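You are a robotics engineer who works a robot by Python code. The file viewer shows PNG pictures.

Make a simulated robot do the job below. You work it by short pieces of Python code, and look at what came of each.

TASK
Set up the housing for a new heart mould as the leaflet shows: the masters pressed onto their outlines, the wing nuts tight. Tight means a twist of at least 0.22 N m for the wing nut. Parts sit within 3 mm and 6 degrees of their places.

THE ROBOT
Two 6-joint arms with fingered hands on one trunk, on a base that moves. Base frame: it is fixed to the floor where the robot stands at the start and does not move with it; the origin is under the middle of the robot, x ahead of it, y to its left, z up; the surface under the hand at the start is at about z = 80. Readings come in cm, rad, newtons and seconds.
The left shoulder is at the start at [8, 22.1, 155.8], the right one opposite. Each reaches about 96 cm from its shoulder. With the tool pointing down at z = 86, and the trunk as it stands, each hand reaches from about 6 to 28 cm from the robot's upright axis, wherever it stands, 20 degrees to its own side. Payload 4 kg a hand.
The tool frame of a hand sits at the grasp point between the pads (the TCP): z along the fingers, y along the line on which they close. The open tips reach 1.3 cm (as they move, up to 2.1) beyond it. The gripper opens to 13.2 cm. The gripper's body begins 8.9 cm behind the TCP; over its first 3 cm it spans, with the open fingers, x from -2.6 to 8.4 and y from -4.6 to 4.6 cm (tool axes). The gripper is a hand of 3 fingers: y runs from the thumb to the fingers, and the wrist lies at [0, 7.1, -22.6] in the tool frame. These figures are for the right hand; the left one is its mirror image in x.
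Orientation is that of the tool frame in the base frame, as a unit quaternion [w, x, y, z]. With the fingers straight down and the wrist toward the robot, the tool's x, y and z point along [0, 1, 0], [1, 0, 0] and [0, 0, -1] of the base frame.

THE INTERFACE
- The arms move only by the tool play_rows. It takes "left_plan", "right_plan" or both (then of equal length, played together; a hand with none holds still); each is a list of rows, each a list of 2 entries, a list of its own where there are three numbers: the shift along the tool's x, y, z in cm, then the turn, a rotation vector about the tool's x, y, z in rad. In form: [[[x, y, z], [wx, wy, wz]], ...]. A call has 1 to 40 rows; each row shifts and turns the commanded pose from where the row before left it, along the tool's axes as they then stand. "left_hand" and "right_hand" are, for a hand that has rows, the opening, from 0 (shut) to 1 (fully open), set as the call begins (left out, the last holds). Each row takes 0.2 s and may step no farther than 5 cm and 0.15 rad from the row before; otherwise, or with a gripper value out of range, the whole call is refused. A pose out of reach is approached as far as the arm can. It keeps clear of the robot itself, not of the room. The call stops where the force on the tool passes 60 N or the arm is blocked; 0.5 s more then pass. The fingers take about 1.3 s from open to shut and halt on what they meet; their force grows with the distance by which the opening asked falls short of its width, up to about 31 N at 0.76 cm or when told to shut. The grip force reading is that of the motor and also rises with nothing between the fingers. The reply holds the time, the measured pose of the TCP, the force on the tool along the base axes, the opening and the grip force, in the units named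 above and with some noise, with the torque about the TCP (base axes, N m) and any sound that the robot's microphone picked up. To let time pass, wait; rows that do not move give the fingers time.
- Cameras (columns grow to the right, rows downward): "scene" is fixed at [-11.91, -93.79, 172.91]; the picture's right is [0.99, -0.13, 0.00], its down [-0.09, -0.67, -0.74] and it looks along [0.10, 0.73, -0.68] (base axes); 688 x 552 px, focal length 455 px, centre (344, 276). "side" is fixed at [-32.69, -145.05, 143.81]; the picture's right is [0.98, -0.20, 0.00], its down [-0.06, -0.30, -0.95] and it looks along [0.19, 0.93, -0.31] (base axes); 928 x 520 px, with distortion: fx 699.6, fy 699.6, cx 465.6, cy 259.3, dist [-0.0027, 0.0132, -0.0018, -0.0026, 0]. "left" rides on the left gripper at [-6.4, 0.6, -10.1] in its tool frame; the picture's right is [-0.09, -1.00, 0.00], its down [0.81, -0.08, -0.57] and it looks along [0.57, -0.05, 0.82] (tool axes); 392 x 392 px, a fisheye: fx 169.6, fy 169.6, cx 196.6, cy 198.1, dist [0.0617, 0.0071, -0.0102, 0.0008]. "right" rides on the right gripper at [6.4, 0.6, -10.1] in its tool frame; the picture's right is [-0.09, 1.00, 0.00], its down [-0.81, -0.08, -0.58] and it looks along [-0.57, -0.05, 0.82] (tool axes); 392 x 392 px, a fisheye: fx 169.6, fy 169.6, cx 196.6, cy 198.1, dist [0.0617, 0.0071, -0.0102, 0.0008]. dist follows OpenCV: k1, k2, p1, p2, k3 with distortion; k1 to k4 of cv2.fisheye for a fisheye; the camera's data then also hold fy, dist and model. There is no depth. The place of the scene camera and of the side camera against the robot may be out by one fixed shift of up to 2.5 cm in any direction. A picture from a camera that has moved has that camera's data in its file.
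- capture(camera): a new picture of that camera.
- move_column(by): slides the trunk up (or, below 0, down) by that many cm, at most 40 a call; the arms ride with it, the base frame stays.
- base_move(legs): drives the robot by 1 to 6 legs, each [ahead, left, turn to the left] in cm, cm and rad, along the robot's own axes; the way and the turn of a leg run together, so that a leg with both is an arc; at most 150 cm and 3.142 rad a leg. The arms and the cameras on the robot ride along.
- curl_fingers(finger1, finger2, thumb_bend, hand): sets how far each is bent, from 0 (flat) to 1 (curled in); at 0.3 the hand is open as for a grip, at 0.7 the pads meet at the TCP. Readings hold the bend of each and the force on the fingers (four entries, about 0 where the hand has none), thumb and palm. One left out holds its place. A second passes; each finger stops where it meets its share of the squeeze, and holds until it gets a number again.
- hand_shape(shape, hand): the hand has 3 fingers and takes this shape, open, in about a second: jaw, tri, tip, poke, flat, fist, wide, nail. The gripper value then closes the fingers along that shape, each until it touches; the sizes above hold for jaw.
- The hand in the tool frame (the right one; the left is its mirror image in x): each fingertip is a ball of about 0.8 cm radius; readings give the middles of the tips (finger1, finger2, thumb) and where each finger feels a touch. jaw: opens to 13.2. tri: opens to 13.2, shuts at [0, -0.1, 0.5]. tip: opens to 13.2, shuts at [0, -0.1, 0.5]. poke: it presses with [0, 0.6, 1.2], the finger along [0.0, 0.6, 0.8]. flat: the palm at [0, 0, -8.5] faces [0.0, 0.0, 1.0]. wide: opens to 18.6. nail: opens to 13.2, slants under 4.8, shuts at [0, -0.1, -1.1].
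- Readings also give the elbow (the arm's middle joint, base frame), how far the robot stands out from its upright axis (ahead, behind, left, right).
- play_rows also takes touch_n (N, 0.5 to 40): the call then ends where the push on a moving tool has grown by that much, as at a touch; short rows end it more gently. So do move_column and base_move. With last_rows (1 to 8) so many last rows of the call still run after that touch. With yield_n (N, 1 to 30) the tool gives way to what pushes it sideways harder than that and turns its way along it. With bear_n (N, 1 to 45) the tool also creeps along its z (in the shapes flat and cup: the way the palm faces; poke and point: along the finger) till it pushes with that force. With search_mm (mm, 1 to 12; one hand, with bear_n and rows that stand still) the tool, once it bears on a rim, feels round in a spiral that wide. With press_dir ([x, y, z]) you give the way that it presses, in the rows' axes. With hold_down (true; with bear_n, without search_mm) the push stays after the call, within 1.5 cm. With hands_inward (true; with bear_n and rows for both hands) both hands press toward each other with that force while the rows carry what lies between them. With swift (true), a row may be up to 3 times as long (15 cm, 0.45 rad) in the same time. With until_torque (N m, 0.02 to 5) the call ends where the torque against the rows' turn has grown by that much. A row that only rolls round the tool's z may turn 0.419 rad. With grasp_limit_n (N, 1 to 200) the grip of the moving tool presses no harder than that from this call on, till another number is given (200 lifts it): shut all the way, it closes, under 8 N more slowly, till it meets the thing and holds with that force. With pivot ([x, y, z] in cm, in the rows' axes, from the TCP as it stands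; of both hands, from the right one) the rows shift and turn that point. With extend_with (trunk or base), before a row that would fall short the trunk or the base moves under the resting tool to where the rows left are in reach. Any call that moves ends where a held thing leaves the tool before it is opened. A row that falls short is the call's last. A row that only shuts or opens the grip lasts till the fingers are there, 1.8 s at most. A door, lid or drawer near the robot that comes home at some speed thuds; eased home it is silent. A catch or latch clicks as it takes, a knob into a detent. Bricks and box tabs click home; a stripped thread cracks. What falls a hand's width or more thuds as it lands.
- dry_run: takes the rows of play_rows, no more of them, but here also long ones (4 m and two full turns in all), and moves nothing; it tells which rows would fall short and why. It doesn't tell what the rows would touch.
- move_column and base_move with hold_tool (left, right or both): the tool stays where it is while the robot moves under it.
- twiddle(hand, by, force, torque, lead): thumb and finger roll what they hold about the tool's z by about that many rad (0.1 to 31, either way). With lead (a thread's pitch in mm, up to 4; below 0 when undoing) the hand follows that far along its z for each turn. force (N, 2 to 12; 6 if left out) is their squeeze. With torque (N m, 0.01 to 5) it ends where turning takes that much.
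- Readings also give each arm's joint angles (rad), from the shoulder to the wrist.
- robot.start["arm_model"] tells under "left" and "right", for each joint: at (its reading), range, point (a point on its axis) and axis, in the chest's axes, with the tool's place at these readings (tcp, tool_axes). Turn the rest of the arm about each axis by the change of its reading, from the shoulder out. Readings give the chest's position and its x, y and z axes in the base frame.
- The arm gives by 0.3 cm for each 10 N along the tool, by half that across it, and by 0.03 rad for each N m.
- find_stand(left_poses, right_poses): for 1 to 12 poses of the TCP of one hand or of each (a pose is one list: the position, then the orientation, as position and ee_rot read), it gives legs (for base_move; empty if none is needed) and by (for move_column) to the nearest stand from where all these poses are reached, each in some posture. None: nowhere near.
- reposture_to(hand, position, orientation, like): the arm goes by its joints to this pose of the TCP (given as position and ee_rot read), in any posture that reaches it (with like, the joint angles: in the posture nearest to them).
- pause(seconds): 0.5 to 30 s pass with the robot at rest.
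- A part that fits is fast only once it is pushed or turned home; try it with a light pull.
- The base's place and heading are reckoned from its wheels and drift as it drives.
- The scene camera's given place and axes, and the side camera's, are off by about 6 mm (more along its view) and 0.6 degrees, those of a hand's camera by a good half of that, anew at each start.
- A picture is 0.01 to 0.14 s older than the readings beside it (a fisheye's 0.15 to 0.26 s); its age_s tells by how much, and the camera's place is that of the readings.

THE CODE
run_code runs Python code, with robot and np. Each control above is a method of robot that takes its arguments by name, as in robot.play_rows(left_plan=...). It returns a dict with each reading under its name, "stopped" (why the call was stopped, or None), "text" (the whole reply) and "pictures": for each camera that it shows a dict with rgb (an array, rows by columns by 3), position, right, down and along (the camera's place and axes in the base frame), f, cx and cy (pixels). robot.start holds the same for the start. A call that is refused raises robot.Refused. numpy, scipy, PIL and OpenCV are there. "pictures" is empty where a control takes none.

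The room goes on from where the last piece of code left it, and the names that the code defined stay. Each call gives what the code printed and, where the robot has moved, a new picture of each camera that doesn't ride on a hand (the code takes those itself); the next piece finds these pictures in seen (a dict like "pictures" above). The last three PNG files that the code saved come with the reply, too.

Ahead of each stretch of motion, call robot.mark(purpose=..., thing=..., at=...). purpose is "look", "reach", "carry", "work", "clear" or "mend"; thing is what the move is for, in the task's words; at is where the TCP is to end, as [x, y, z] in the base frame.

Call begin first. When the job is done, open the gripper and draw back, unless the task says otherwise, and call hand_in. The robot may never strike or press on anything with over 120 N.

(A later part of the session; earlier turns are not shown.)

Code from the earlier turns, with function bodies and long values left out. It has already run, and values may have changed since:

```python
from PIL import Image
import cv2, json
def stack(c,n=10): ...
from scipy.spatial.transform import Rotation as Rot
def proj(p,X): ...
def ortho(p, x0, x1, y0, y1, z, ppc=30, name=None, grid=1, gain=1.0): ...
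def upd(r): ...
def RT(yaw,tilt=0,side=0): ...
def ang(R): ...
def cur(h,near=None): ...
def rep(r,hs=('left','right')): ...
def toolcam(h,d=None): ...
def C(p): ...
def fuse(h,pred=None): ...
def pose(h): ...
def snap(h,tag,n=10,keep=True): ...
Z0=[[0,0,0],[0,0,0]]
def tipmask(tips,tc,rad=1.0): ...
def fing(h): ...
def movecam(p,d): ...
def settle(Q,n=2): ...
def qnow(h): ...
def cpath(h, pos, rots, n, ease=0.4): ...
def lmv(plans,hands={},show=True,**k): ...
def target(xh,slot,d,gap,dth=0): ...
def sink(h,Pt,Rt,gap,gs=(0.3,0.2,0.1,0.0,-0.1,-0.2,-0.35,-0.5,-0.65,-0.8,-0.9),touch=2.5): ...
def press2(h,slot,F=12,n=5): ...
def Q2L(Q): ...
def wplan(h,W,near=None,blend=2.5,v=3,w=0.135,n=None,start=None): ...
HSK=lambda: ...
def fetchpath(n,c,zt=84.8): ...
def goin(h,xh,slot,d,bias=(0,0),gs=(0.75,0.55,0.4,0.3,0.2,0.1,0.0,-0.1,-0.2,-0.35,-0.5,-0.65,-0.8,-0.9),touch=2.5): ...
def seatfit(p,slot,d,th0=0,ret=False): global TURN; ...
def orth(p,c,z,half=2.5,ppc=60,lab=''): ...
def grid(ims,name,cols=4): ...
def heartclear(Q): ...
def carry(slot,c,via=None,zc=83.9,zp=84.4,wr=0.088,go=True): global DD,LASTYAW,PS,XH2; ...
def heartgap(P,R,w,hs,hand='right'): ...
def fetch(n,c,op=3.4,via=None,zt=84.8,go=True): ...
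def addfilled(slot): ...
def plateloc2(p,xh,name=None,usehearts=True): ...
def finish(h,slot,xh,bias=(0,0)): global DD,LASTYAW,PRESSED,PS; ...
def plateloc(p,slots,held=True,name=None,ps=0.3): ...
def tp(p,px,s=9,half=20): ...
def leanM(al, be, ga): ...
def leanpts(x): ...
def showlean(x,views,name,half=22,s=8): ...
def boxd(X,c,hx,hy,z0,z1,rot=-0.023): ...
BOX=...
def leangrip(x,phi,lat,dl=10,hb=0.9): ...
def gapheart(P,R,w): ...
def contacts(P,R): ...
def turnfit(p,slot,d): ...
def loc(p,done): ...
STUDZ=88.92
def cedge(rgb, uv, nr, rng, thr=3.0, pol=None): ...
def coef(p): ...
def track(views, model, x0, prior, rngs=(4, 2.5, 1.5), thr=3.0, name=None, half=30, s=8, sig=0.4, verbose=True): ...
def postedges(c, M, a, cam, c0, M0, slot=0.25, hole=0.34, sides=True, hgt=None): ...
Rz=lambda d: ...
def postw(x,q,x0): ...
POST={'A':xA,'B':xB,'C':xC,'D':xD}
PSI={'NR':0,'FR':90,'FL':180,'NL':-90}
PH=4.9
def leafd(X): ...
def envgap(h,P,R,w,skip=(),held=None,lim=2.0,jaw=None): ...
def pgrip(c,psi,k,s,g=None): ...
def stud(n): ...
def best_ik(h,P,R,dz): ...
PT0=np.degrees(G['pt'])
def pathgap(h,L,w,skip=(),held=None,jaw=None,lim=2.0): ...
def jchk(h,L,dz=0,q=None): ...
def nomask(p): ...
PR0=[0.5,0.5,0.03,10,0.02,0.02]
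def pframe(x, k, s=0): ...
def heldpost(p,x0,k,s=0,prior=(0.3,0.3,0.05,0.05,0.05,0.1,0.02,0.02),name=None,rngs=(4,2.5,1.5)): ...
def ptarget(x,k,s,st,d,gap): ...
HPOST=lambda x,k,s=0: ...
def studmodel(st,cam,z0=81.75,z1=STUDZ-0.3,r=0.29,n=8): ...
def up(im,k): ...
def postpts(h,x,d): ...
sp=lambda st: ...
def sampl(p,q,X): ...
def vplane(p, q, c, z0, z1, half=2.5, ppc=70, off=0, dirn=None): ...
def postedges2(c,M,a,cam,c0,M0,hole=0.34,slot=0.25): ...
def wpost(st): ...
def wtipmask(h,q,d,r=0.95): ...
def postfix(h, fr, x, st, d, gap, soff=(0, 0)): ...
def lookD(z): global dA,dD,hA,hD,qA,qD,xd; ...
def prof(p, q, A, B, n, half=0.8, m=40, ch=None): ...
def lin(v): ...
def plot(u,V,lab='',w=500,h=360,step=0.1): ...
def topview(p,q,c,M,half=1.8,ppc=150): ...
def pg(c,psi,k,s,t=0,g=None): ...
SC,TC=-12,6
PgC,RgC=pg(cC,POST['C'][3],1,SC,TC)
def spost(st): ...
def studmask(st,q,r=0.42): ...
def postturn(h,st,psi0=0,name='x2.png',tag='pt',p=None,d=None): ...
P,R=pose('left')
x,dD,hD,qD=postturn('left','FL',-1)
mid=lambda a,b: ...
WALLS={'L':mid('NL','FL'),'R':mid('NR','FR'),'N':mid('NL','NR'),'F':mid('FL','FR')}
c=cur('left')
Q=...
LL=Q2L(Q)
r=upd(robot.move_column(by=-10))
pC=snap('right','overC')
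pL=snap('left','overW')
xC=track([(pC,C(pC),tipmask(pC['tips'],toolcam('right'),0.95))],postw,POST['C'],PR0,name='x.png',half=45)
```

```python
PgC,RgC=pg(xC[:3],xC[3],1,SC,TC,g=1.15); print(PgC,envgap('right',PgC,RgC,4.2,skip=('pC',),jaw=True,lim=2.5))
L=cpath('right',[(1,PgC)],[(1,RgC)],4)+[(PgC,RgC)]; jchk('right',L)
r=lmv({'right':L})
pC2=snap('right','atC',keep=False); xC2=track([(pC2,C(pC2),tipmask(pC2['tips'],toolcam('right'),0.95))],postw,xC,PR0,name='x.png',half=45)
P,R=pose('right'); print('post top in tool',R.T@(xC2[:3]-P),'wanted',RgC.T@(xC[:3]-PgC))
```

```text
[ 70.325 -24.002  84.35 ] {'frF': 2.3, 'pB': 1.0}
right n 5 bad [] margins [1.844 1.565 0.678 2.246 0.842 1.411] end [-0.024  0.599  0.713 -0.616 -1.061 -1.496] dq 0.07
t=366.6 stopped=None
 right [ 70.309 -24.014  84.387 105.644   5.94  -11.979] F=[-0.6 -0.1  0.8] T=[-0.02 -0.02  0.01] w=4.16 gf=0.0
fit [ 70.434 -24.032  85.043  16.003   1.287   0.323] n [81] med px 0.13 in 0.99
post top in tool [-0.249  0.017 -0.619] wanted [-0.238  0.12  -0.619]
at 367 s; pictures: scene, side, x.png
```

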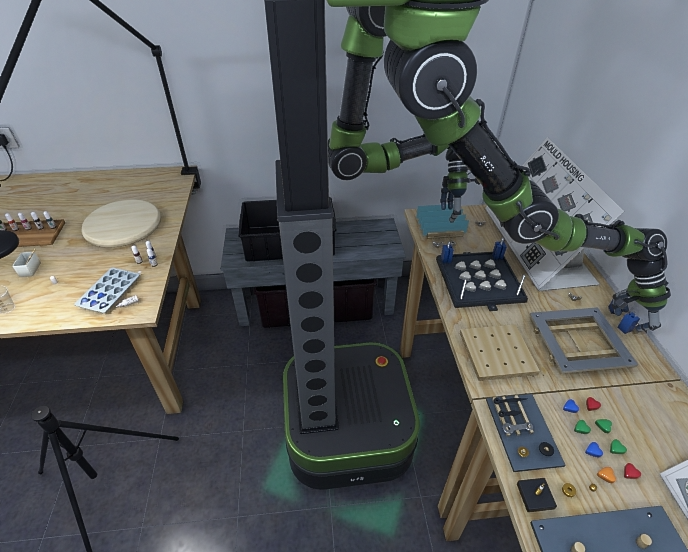

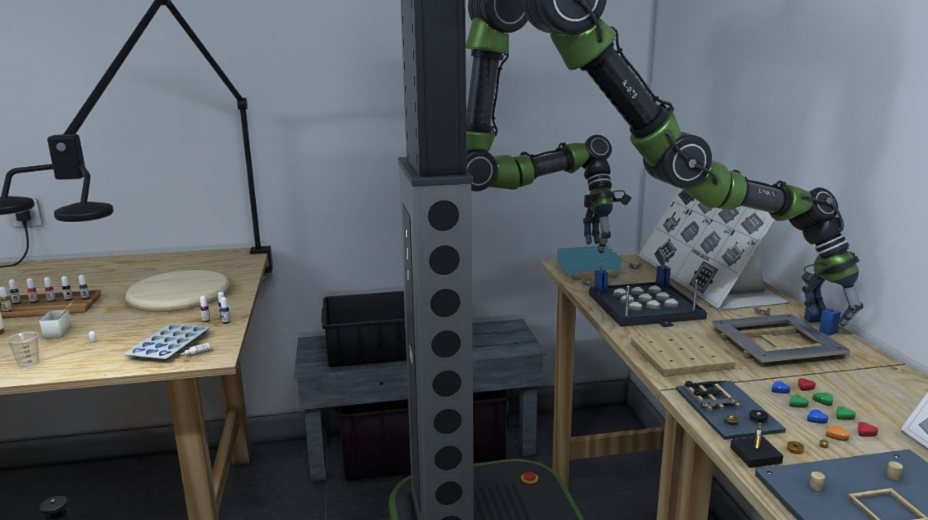

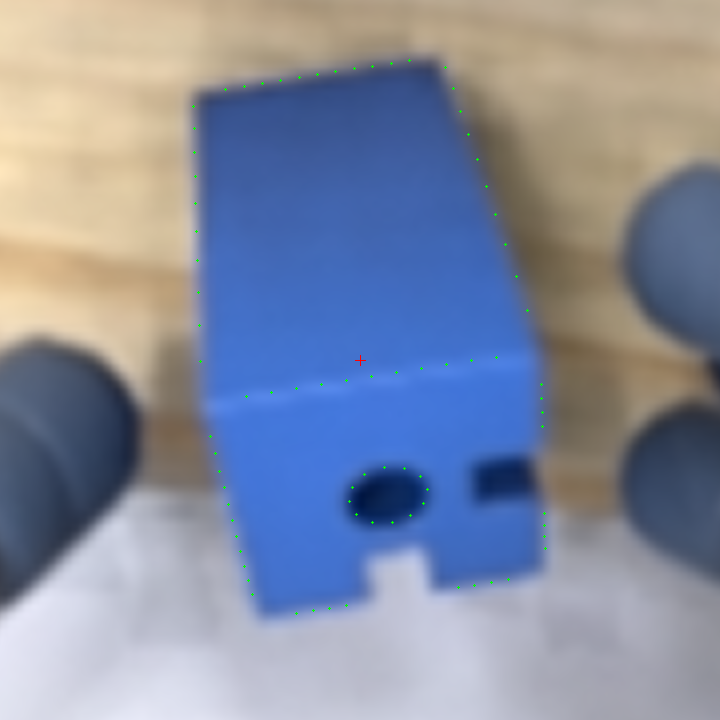

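```python
r=lmv({'right':[Z0]},{'right':0},grasp_limit_n=14); fing('right')
def hpframe(x,M0): return np.array(x[:3]),M0@Rot.from_rotvec(x[3:6]).as_matrix()
def heldpost2(p,x0,M0,prior=(0.3,0.3,0.05,0.05,0.05,0.1,0.02,0.02,0.02),name='x.png',rngs=(4,2.5,1.5)):
    tc=toolcam(p['hand'])
    def mod(x,q,x0): return postedges2(*hpframe(x,M0),x[6],q['position'],*hpframe(x0,M0),hole=x[7],slot=x[8])
    x=track([(p,tc,tipmask(p['tips'],tc,0.95))],mod,x0,prior,rngs=rngs,name=name,half=45,s=8,verbose=True); c,M=hpframe(x,M0)
    print('top',c,'bottom',c-M[:,2]*PH,'turn deg',np.degrees(x[3:6])); return x
P,R=pose('right'); M0C=R.T@Rz(xC2[3]); XC=np.r_[R.T@(xC2[:3]-P),0,0,0,1.285,0.32,0.245]
robot.mark(purpose='carry',thing='corner post',at=[46.6,-9.1,85.9])
r=upd(robot.move_column(by=10)); fuse('left'); fuse('right'); rep(r); fing('right')
pC3=snap('right','liftC',keep=False); XC=heldpost2(pC3,XC,M0C)
```

```text
t=368.0 stopped=None
 right [ 70.364 -23.99   84.36  105.648   5.904 -11.965] F=[-0.5 -0.5 -0.5] T=[-0.02 -0.01 -0.04] w=2.30 gf=14.5
 ff [6.0, 6.4, 0.1, 0.0, 12.5, 0.0] tips [[1.2, 1.89, 0.52], [-1.28, 1.92, 0.53], [0.06, -1.94, 0.29]] ['right_touch: [[1.19, 1.34, 0.4], [-1.22, 1.28, 0.56], [0.02, -1.3, 0.39]]'] []
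t=369.8 stopped=None
 left [35.001 21.533 99.372 88.401  4.921 -0.087] F=[ 0.1 -0.4 -0.8] T=[-0.03 -0.02 -0.04] w=4.40 gf=0.2
 right [ 70.363 -23.932  94.294 105.674   5.915 -11.985] F=[-0.6  0.3 -0.1] T=[ 0.03 -0.03 -0.01] w=2.30 gf=13.6
 ff [6.0, 6.5, 0.0, 0.0, 12.4, 0.0] tips [[1.2, 1.89, 0.52], [-1.28, 1.92, 0.53], [0.06, -1.94, 0.29]] ['right_touch: [[1.05, 1.34, 0.37], [-1.17, 1.29, 0.45], [-0.04, -1.26, 0.46]]'] []
fit [-0.285  0.149 -0.691 -0.017 -0.001 -0.031  1.283  0.324  0.245] n [63] med px 0.13 in 1.0
top [-0.285  0.149 -0.691] bottom [ 0.717 -0.435  4.07 ] turn deg [-0.951 -0.081 -1.749]
at 370 s; pictures: scene, side, x.png
```

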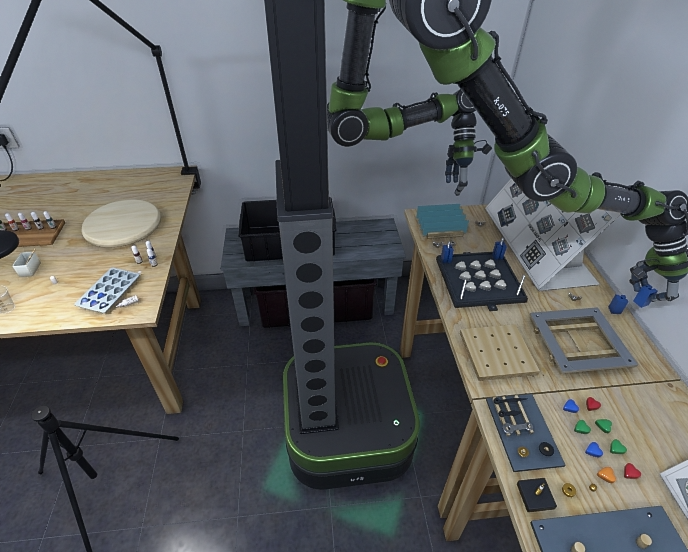

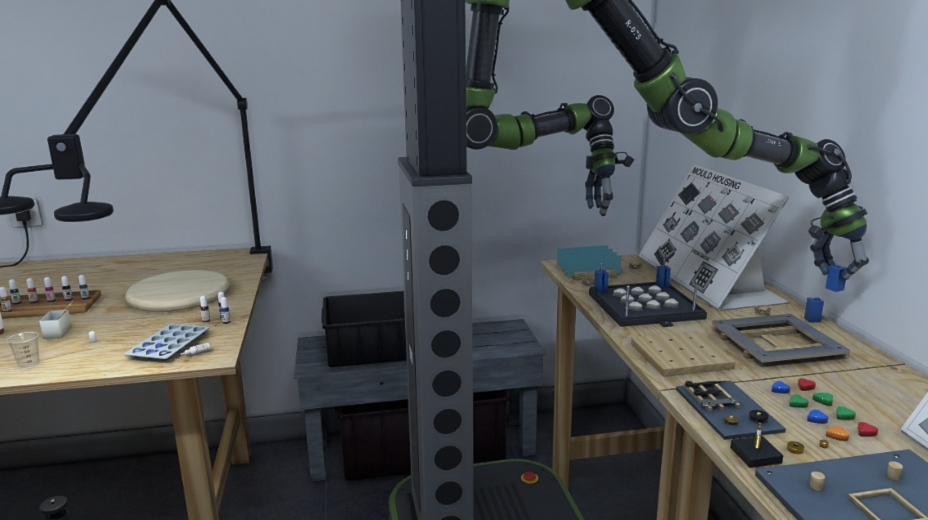

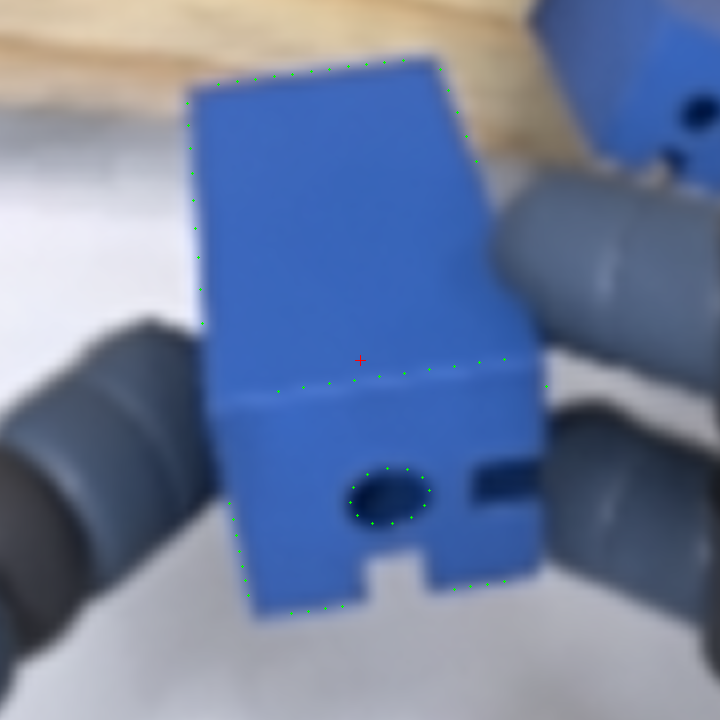

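```python
BOX.pop('pC',None)
def ptarget2(x,M0,st,d,gap):
    c,M=hpframe(x,M0); R=Rz(PSI[st]+PT0)@M.T; b=c-M[:,2]*PH
    return np.r_[stud(st)-d[:2],STUDZ+gap-d[2]]-R@b,R
HP2=lambda x,M0:[np.r_[c-M[:,2]*t,1.75] for c,M in[hpframe(x,M0)] for t in(1.2,2.5,3.7)]
P1,R1=ptarget2(XC,M0C,'FR',np.array([-0.1,-0.08,-0.06]),0.5); a1=ang(R1); a1[0]%=360; print(P1,a1)
Q=wplan('right',[np.r_[56,-17,96,150,6,-12],np.r_[P1+[0,0,1.5],a1],np.r_[P1,a1]],near=106,blend=4,v=3.5); L=Q2L(settle(Q))
jchk('right',L); print(pathgap('right',L,2.3,held=HP2(XC,M0C),jaw=True,lim=3))
r=lmv({'right':L})
hC=snap('right','hovFR'); dC=plateloc2(hC,None); XC=heldpost2(hC,XC,M0C); qC=movecam(hC,dC)
def inworld(h,x,M0,d):
    P,R=pose(h); c,M=hpframe(x,M0); return P+d[:3]+R@c,R@M
def report(st,c,M):
    print('bottom off',c-M[:,2]*PH-np.r_[stud(st),STUDZ],'turn',np.degrees(Rot.from_matrix(M@Rz(PSI[st]+PT0).T).as_rotvec()))
report('FR',*inworld('right',XC,M0C,dC))
hL=snap('left','parkW',keep=False); dL=plateloc2(hL,None); qL=movecam(hL,dL)
sd=stack('side',10); sd['tag']='side'
ims=[vplane(p,q,stud('FR'),81,95,dirn=dn,off=off)[0] for p,q,dn,off in((hC,qC,(0,-1),0),(hC,qC,(0,-1),1.29),(hL,qL,None,0),(sd,C(sd),None,0))]
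grid(ims,'x2.png',4)
```

```text
[46.766 -9.14  93.633] [180.048   6.855 -11.892]
right n 14 bad [] margins [1.629 1.08  0.784 2.271 0.936 0.175] end [-0.238 -0.072  1.632  0.03  -0.957 -2.827] dq 0.17
{'rodFR': -0.4}
t=372.7 stopped=None
 right [  46.745   -9.129   93.711 -179.972    6.901  -11.935] F=[ 0.5  0.  -0.1] T=[ 0.01 -0.02  0.01] w=2.21 gf=14.4
hand offset [-0.003  0.028  0.048] [ 0.014  0.004 -0.012] [21, 30, 31] med 0.06
fit [-0.355  0.137 -0.685 -0.015  0.025 -0.031  1.283  0.333  0.245] n [63] med px 0.16 in 0.95
top [-0.355  0.137 -0.685] bottom [ 0.772 -0.438  4.049] turn deg [-0.854  1.411 -1.767]
bottom off [0.076 0.064 0.695] turn [-1.448  0.155 -0.031]
hand offset [-0.158 -0.038  0.011] [-0.002  0.022 -0.015] [31, 30, 29, 29, 30, 32, 31, 29, 30] med 0.06
at 373 s; pictures: scene, side, x.png, x2.png
```

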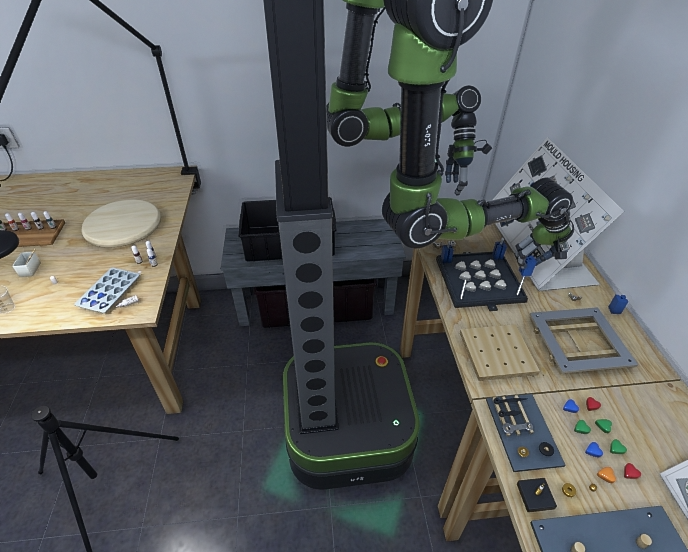

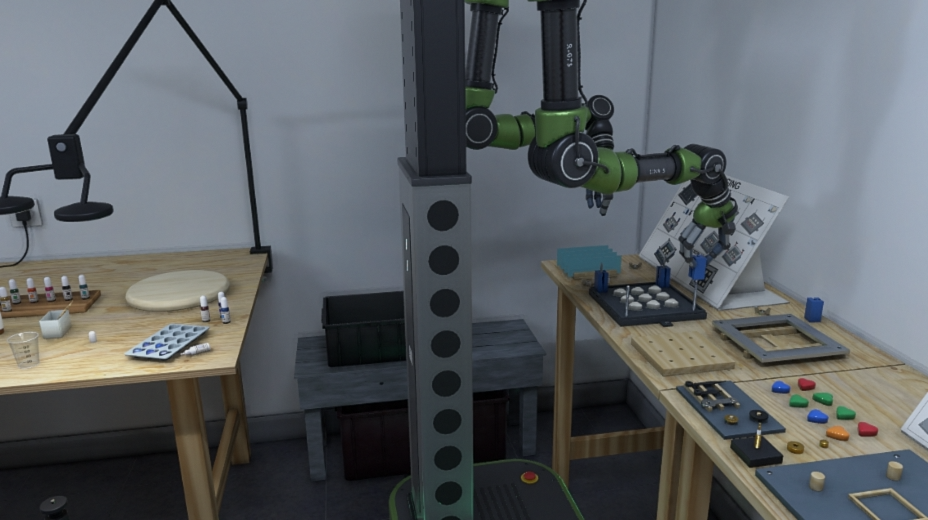

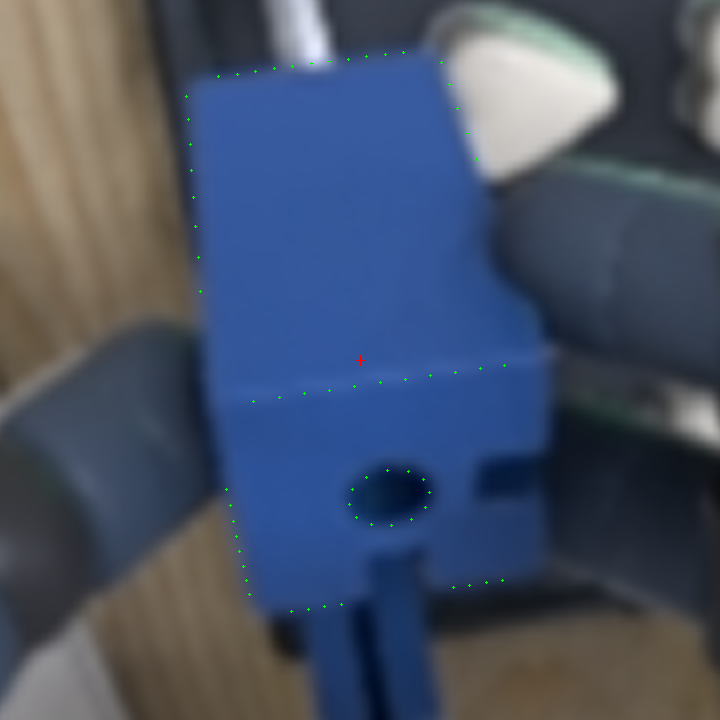

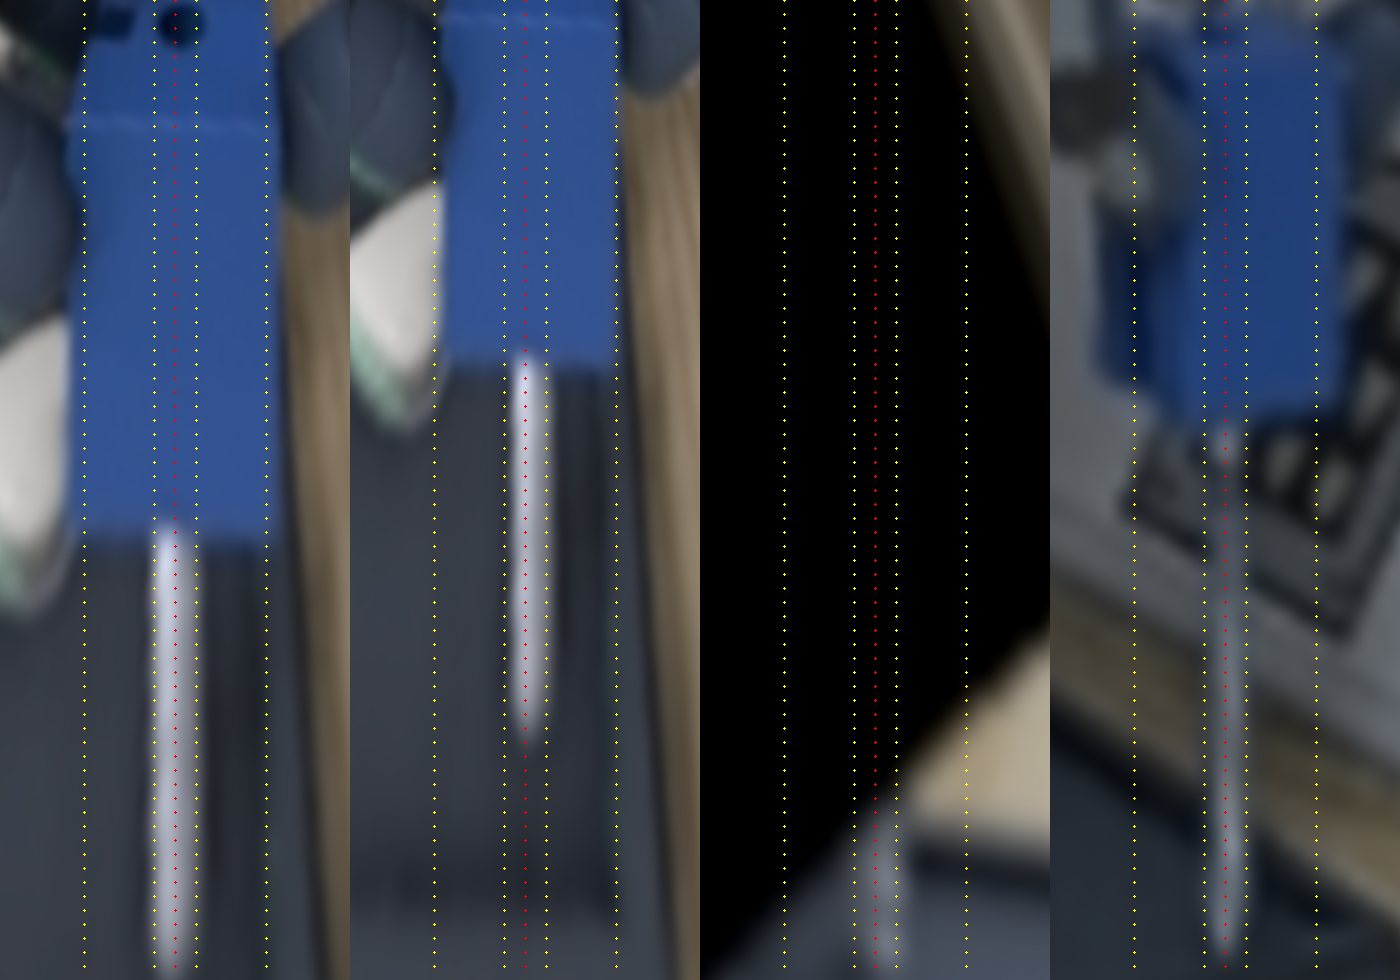

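```python
sc=stack('scene',10); sc['tag']='scene'
def relfit(p,q,st,c,M,name,half=22):
    # shift of the picture from the stud's edges, and of the post from its upright edges; both across the view
    v=q['position'][:2]-stud(st); v/=np.linalg.norm(v); t=np.array([-v[1],v[0],0])
    def m1(x,q,x0): X,T=studmodel(st,q['position'],82.3,88,x[1],14); return X+t*x[0],T
    def m2(x,q,x0):
        X,T=postedges(c,M,x[1],q['position'],c,M); X0,_=postedges(c,M,x0[1],q['position'],c,M); k=np.abs(T@M[:,2])>0.9; return X[k]+t*x[0],T[k]
    a=track([(p,q,None)],m1,[0,0.32],[0.5,0.1],rngs=(1.5,1.2,1),name=name+'a.png',half=half,s=14); b=track([(p,q,None)],m2,[a[0],1.29],[0.5,0.05],rngs=(1.5,1.2,1),name=name+'b.png',half=half,s=14)
    print(p['tag'],'t',t[:2],'post - model - stud',b[0]-a[0]); return b[0]-a[0],t[:2]
cw,Mw=inworld('right',XC,M0C,dC)
relfit(sd,C(sd),'FR',cw,Mw,'s'); relfit(sc,C(sc),'FR',cw,Mw,'c')
grid([np.array(Image.open(n)) for n in('sa.png','sb.png','ca.png','cb.png')],'x.png',2)
im=orth(hC,stud('FR'),81.65,2.5,100) if False else np.ascontiguousarray(ortho(qC,*(stud('FR')[0]+np.array([-2.5,2.5])),*(stud('FR')[1]+np.array([-2.5,2.5])),81.65,100))
cv2.circle(im,(250,250),30,(255,0,0),1); Image.fromarray(im).save('x2.png')
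```

```text
fit [0.058 0.178] n [28] med px 0.15 in 1.0
fit [-0.114  1.293] n [19] med px 0.15 in 0.89
side t [ 0.859 -0.512] post - model - stud -0.17186693719393523
fit [0.052 0.183] n [28] med px 0.09 in 1.0
fit [-0.023  1.285] n [20] med px 0.24 in 0.75
scene t [ 0.814 -0.58 ] post - model - stud -0.07499254825852919
at 373 s; pictures: cb.png, x.png, x2.png
```

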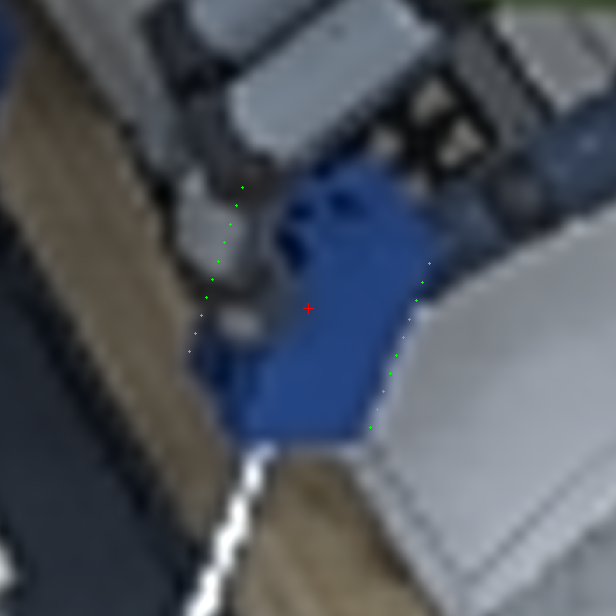

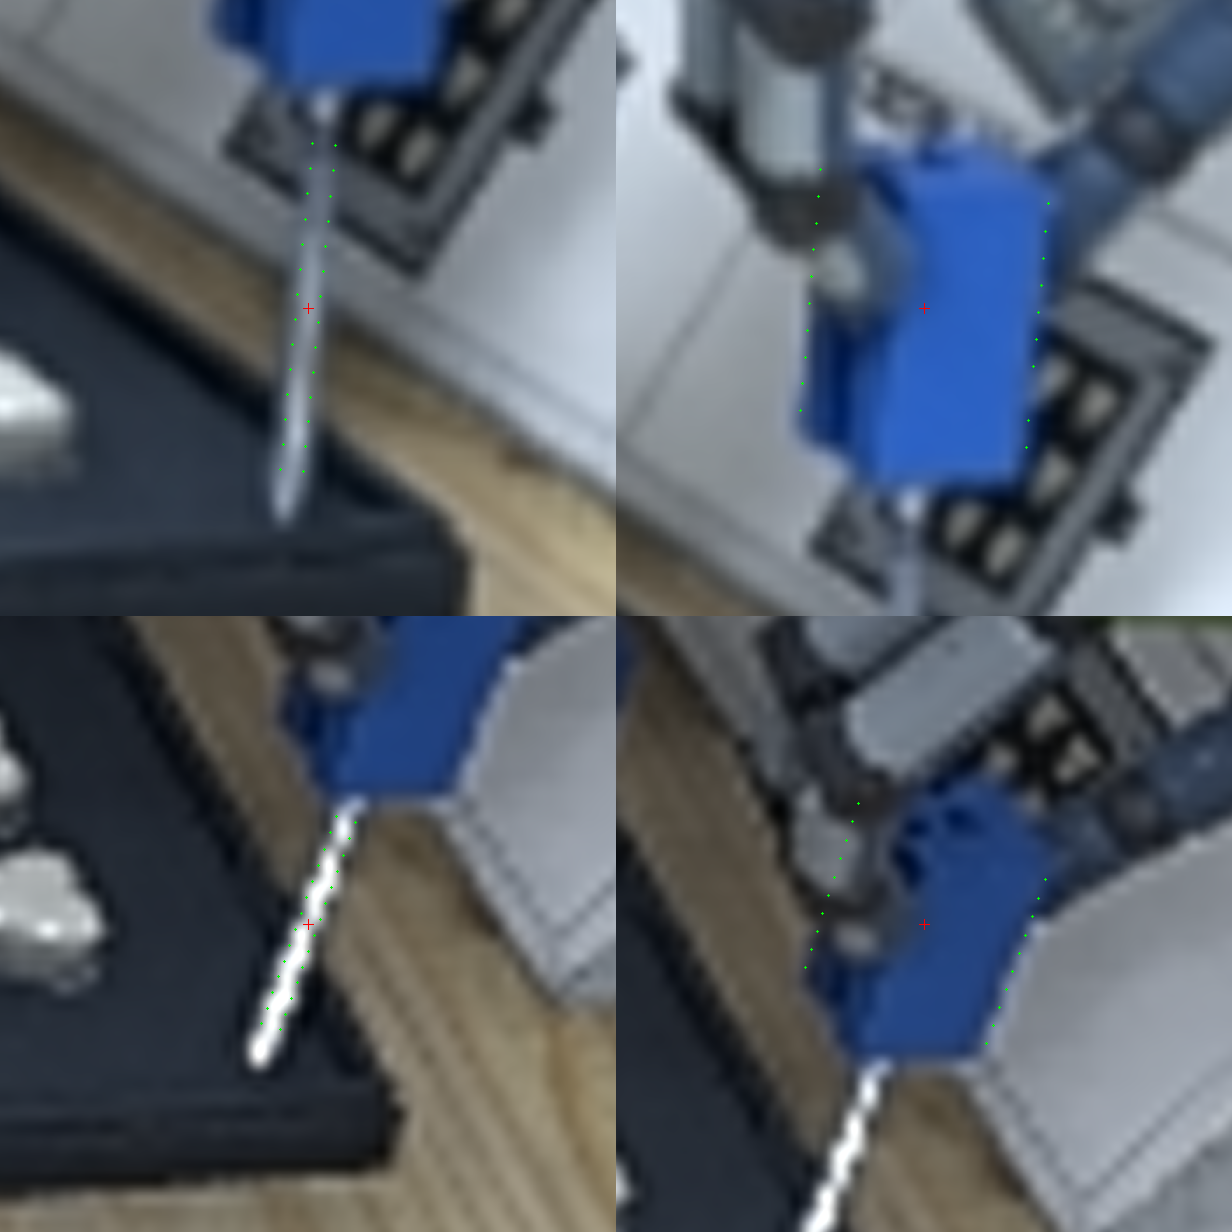

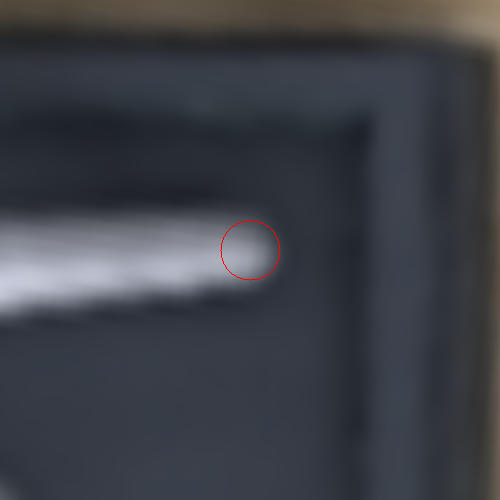

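```python
def slide(h,cw,Mw,d,st,soff=(0,0),ktilt=1.0,gap=0.3,tn=6,depth=7.27):
    P,R=pose(h); b=cw-Mw[:,2]*PH; rv=Rot.from_matrix(Rz(PSI[st]+PT0)@Mw.T).as_rotvec()*[ktilt,ktilt,1]; Q=Rot.from_rotvec(rv).as_matrix()
    P1=Q@(P+d[:3]-b)+np.r_[stud(st)+soff,STUDZ+gap]-d[:3]; R1=Q@R; print(P1,ang(R1))
    zs=[0,0.1]+[gap+z for z in(0,0.2,0.45,0.8,1.5,2.5,3.5,4.5,5.5,6.3,depth-0.4,depth-0.15,depth+0.1,depth+0.3,depth+0.45)]
    L=[(P1-[0,0,z],R1) for z in zs]; jchk(h,L); r=lmv({h:L},touch_n=tn); fing(h); return r
r=slide('right',cw,Mw,dC,'FR',(-0.015,-0.02),0.6)
```

```text
[46.647 -9.277 93.314] [-179.837    6.807  -12.81 ]
right n 17 bad [] margins [1.641 1.077 0.945 2.794 1.069 0.138] end [-0.227 -0.019  1.319  0.069 -0.694 -2.864] dq 0.04
t=377.7 stopped=stopped in row 17 (right hand): the force on the tool changed by as much as was asked; the commanded pose now lies on the row's line, as far along as the tool got
 right [  46.649   -9.295   85.995 -179.952    6.977  -12.716] F=[0.2 1.1 2.5] T=[ 0.01 -0.03  0.01] w=2.19 gf=14.6
 ff [6.3, 7.1, 0.1, 0.0, 13.5, 0.0] tips [[1.26, 1.74, 0.5], [-1.19, 1.89, 0.53], [-0.01, -2.03, 0.39]] ['right_touch: [[1.09, 1.36, 0.44], [-1.27, 1.3, 0.54], [0.03, -1.31, 0.56]]'] []
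at 378 s; pictures: scene, side
```

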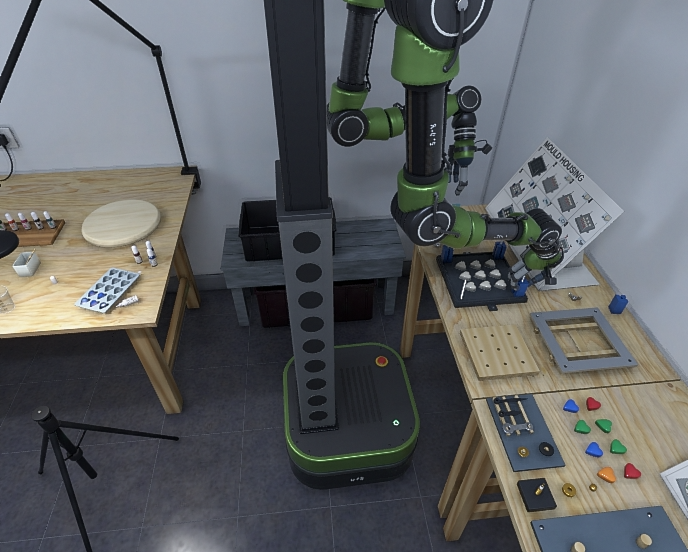

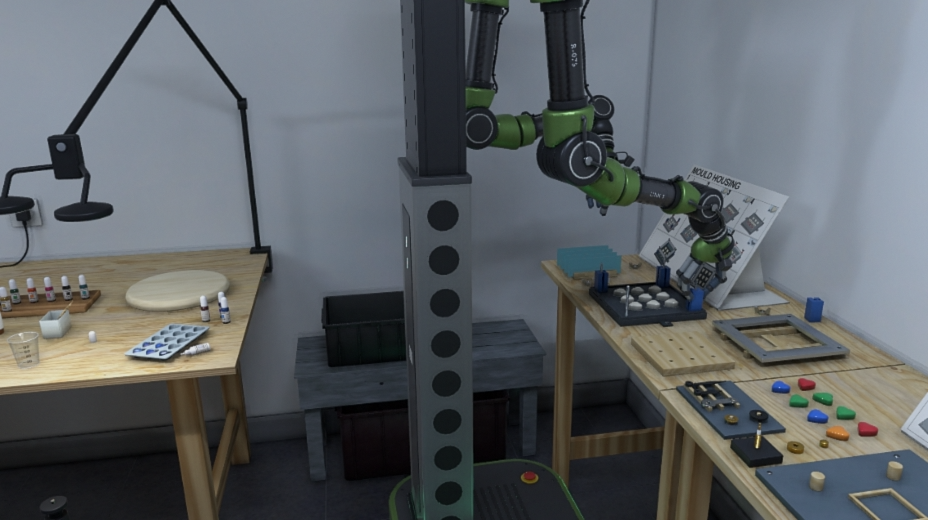

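```python
x,dC,hC,qC=postturn('right','FR',0,tag='downFR'); print(x); grid([topview(hC,qC,*spost('FR')[0](x))],'x.png',1); Image.fromarray(up(hC['rgb'],2.5)).save('hov.png')
XC2=heldpost2(hC,XC,M0C,name=None); report('FR',*inworld('right',XC2,M0C,dC))
```

```text
hand offset [-0.025  0.189 -0.213] [-0.015  0.001 -0.013] [28, 38, 20] med 0.14
fit [ 0.051  0.188 86.548 -1.612  1.279  0.245] n [34] med px 0.28 in 0.88
[ 0.051  0.188 86.548 -1.612  1.279  0.245]
fit [-0.408  0.034 -0.639  0.015  0.022 -0.014  1.292  0.327  0.245] n [60] med px 0.21 in 0.88
top [-0.408  0.034 -0.639] bottom [ 0.71  -0.397  4.113] turn deg [ 0.86   1.284 -0.824]
bottom off [-0.094  0.189 -7.323] turn [-0.522  1.94   0.85 ]
at 378 s; pictures: x2.png, x.png, hov.png
```

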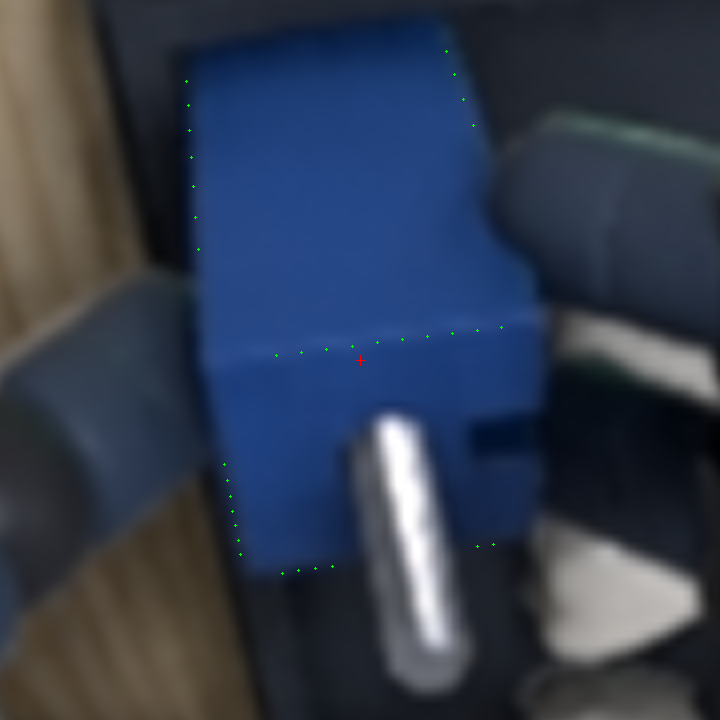

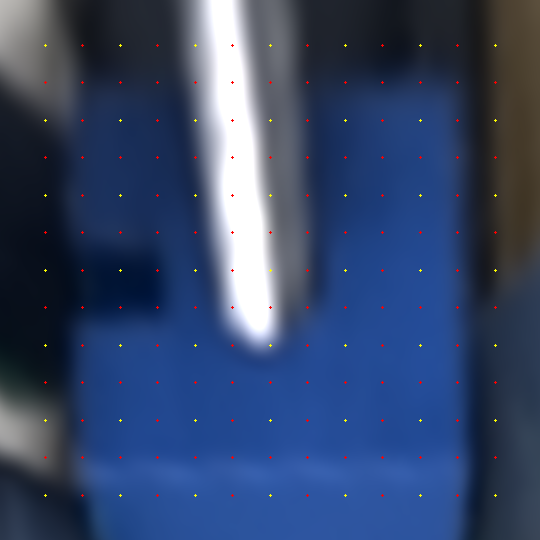

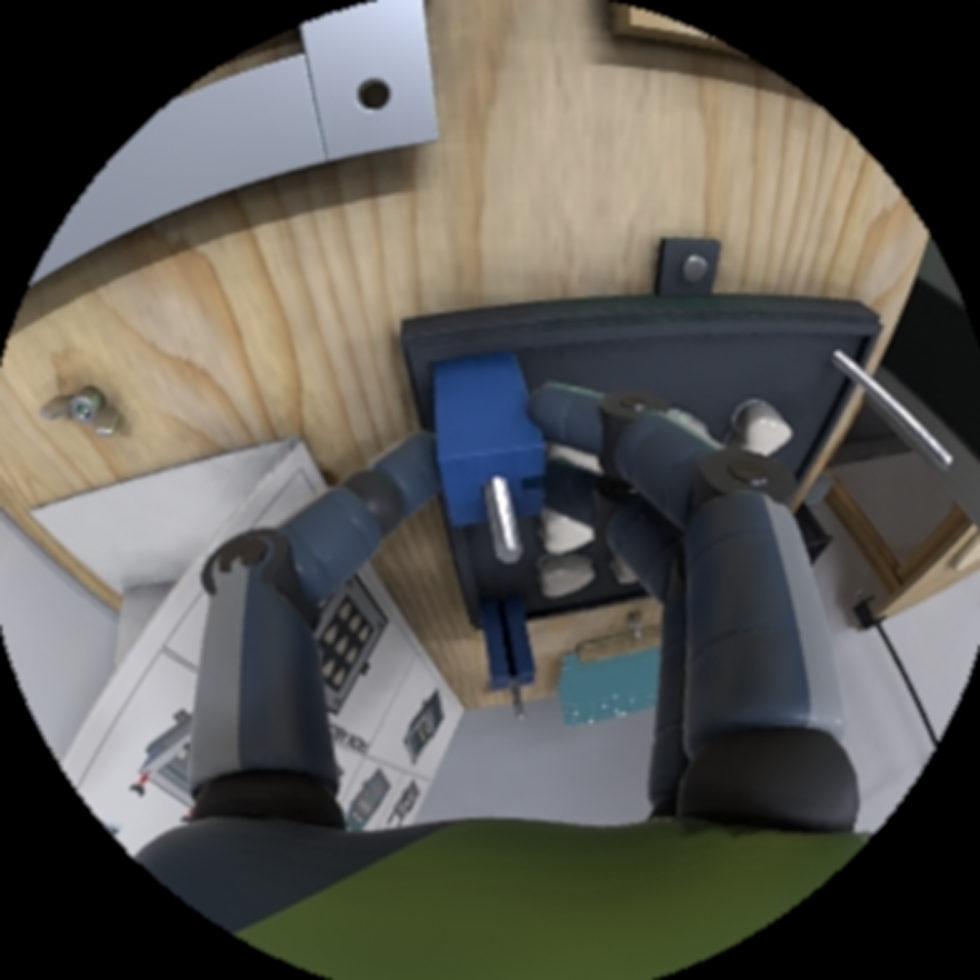

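```python
BOX['pFR']=(stud('FR'),1.3,1.3,81.6,86.55,np.radians(PT0))
cB=np.array([71.57,-17.28,85.05])
for dy in(0,5,9):
  for t in(7,10,12):
    for s in(-28,-35):
      P,R=pg(cB,POST['B'][3]+dy,1,s,t); print(dy,t,s,[best_ik('right',P,R,dz)[0] for dz in(-8,-10)],envgap('right',P,R,4.4,skip=('pB',),jaw=True,lim=2.5),envgap('right',P+[-1.5,0,4],R,4.4,skip=('pB',),jaw=True,lim=2.5),envgap('right',P+[0,0,10],R,4.4,skip=('pB',),jaw=True,lim=2.5))
```

```text
0 7 -28 [0.38, 0.6] {'table': 2.1, 'wall': 2.0, 'leaflet': -0.9} {'leaflet': 2.3} {'wall': 2.0, 'leaflet': 2.5}
0 7 -35 [0.5, 0.68] {'table': 2.0, 'wall': 2.1, 'leaflet': 0.0} {'leaflet': 2.3} {'wall': 2.1, 'leaflet': 2.3}
0 10 -28 [0.48, 0.66] {'table': 2.0, 'wall': 2.0, 'leaflet': -0.1} {} {'wall': 2.0}
0 10 -35 [0.57, 0.73] {'table': 1.9, 'wall': 2.1, 'leaflet': 0.6} {} {'wall': 2.1}
0 12 -28 [0.53, 0.7] {'table': 1.9, 'wall': 2.0, 'leaflet': 0.5} {} {'wall': 2.0}
0 12 -35 [0.61, 0.76] {'table': 1.8, 'wall': 2.1, 'leaflet': 1.1} {} {'wall': 2.1}
5 7 -28 [0.5, 0.67] {'table': 2.1, 'wall': 2.2, 'leaflet': -0.1} {} {'wall': 2.2}
5 7 -35 [0.59, 0.74] {'table': 2.0, 'wall': 2.3, 'leaflet': 0.8} {} {'wall': 2.3}
5 10 -28 [0.56, 0.71] {'table': 2.0, 'wall': 2.2, 'leaflet': 0.8} {} {'wall': 2.2}
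5 10 -35 [0.64, 0.78] {'table': 1.9, 'wall': 2.3, 'leaflet': 1.5} {} {'wall': 2.3}
5 12 -28 [0.59, 0.74] {'table': 1.9, 'wall': 2.2, 'leaflet': 1.4} {} {'wall': 2.2}
5 12 -35 [0.67, 0.8] {'table': 1.8, 'wall': 2.3, 'leaflet': 2.0} {} {'wall': 2.3}
9 7 -28 [0.56, 0.71] {'table': 2.1, 'wall': 2.4, 'leaflet': 0.6} {} {'wall': 2.4}
9 7 -35 [0.65, 0.79] {'table': 2.0, 'leaflet': 1.6} {} {}
9 10 -28 [0.6, 0.75] {'table': 2.0, 'wall': 2.4, 'leaflet': 1.4} {} {'wall': 2.4}
9 10 -35 [0.69, 0.82] {'table': 1.9, 'leaflet': 2.2} {} {}
9 12 -28 [0.63, 0.77] {'table': 1.9, 'wall': 2.4, 'leaflet': 2.0} {} {'wall': 2.4}
9 12 -35 [0.71, 0.83] {'table': 1.8} {} {}
at 378 s; pictures: none, as the robot has not moved
```

```python
SB,TB,DYB=-33,10,7
PgB,RgB=pg(cB,POST['B'][3]+DYB,1,SB,TB,g=1.8); aB=ang(RgB); hovB=PgB+[-1.2,0,4.3]
robot.mark(purpose='clear',thing='corner post',at=[46.65,-9.3,92])
r=lmv({'right':[Z0]},{'right':4.4/13.2},grasp_limit_n=14)
c0=cur('right',180)
Q=wplan('right',[np.r_[c0[:2],92.5,c0[3:]],np.r_[56,-18,96,130,9,-24],np.r_[hovB+[0,0,8],aB]],blend=3,v=4); L=Q2L(Q); jchk('right',L); print(pathgap('right',L[1:],4.4,jaw=True,lim=3))
robot.mark(purpose='reach',thing='corner post',at=PgB.tolist())
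r=lmv({'right':L})
pB0=snap('right','highB'); Image.fromarray(up(pB0['rgb'],2.5)).save('hov.png')
```

```text
t=378.8 stopped=None
 right [  46.583   -9.23    85.963 -179.967    6.997  -12.716] F=[ 0.9  0.3 -0.2] T=[-0.01  0.02  0.01] w=4.28 gf=0.0
right n 16 bad [] margins [1.64  1.09  0.969 2.136 0.827 0.151] end [-0.187  0.398  1.004 -0.727 -1.18  -0.831] dq 0.18
{'rodFR': 2.3, 'leaflet': 2.9}
t=382.5 stopped=None
 right [ 70.171 -17.371  95.907  85.093  10.054 -32.918] F=[ 0.1  0.5 -0.4] T=[-0.03 -0.01 -0.05] w=4.35 gf=0.1
at 382 s; pictures: scene, side, hov.png
```

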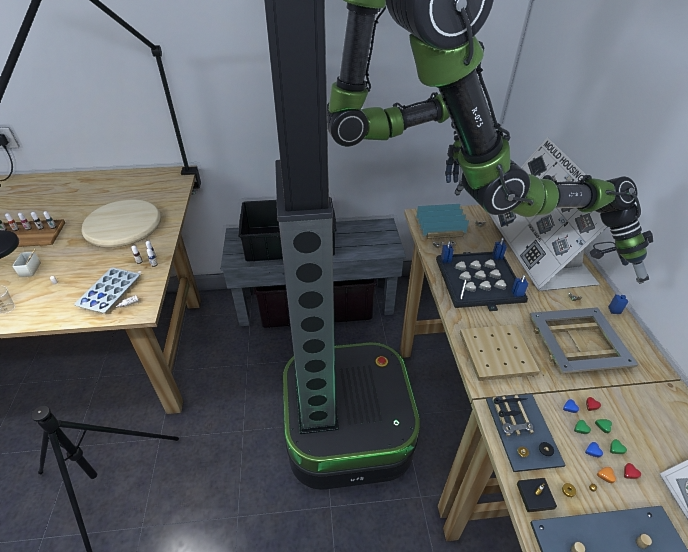

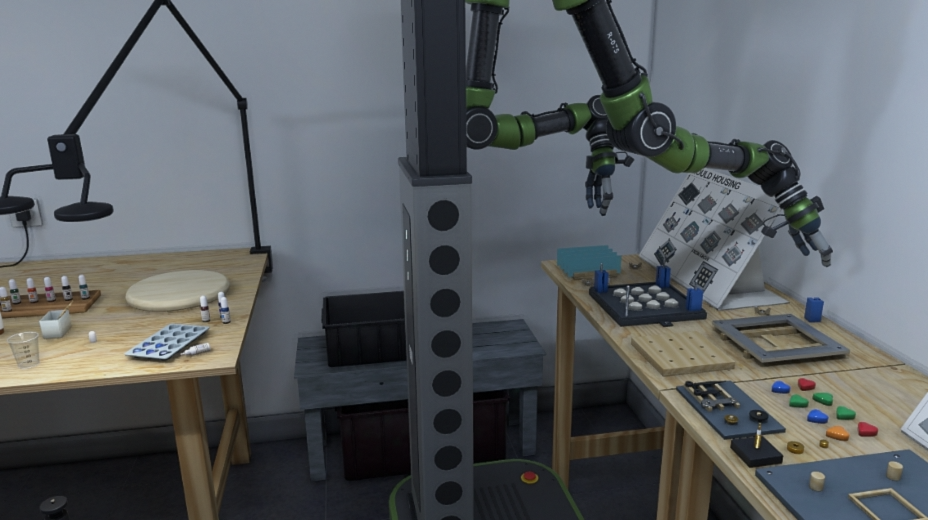

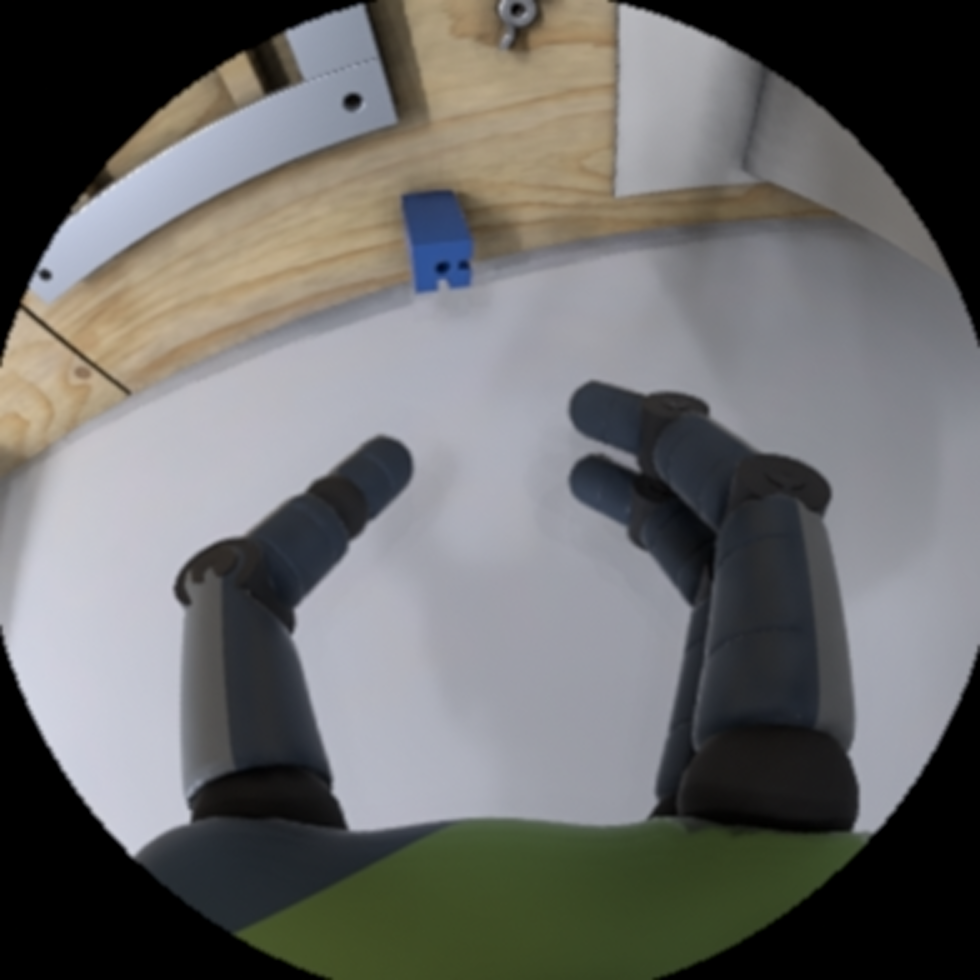

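```python
P,R=pose('right'); print('wrist',P+R@[0,7.1,-22.6]-[0,0,8],'at grip',PgB+RgB@[0,7.1,-22.6],envgap('right',PgB,RgB,4.4,skip=('pB',),jaw=True,lim=3))
r=upd(robot.move_column(by=-8)); fuse('left'); fuse('right'); rep(r)
pB=snap('right','overB'); pL2=snap('left','overW2')
xB=track([(pB,C(pB),tipmask(pB['tips'],toolcam('right'),0.95))],postw,np.r_[cB,POST['B'][3:]],PR0,name='x2.png',half=45)
```

```text
wrist [ 58.249 -12.655 107.826] at grip [ 59.342 -12.597 103.562] {'table': 1.7, 'wall': 2.4, 'leaflet': 1.6}
t=384.0 stopped=None
 left [34.866 21.643 91.556 88.447  4.923 -0.143] F=[ 0.2  0.2 -0.1] T=[ 0.05 -0.01  0.01] w=4.40 gf=0.1
 right [ 70.262 -17.385  87.997  85.218  10.086 -32.93 ] F=[-0.6 -0.1 -0.7] T=[0.   0.02 0.02] w=4.35 gf=0.0
fit [ 71.62  -17.276  85.059 -11.708   1.289   0.307] n [60] med px 0.12 in 0.97
at 384 s; pictures: scene, side, x2.png
```

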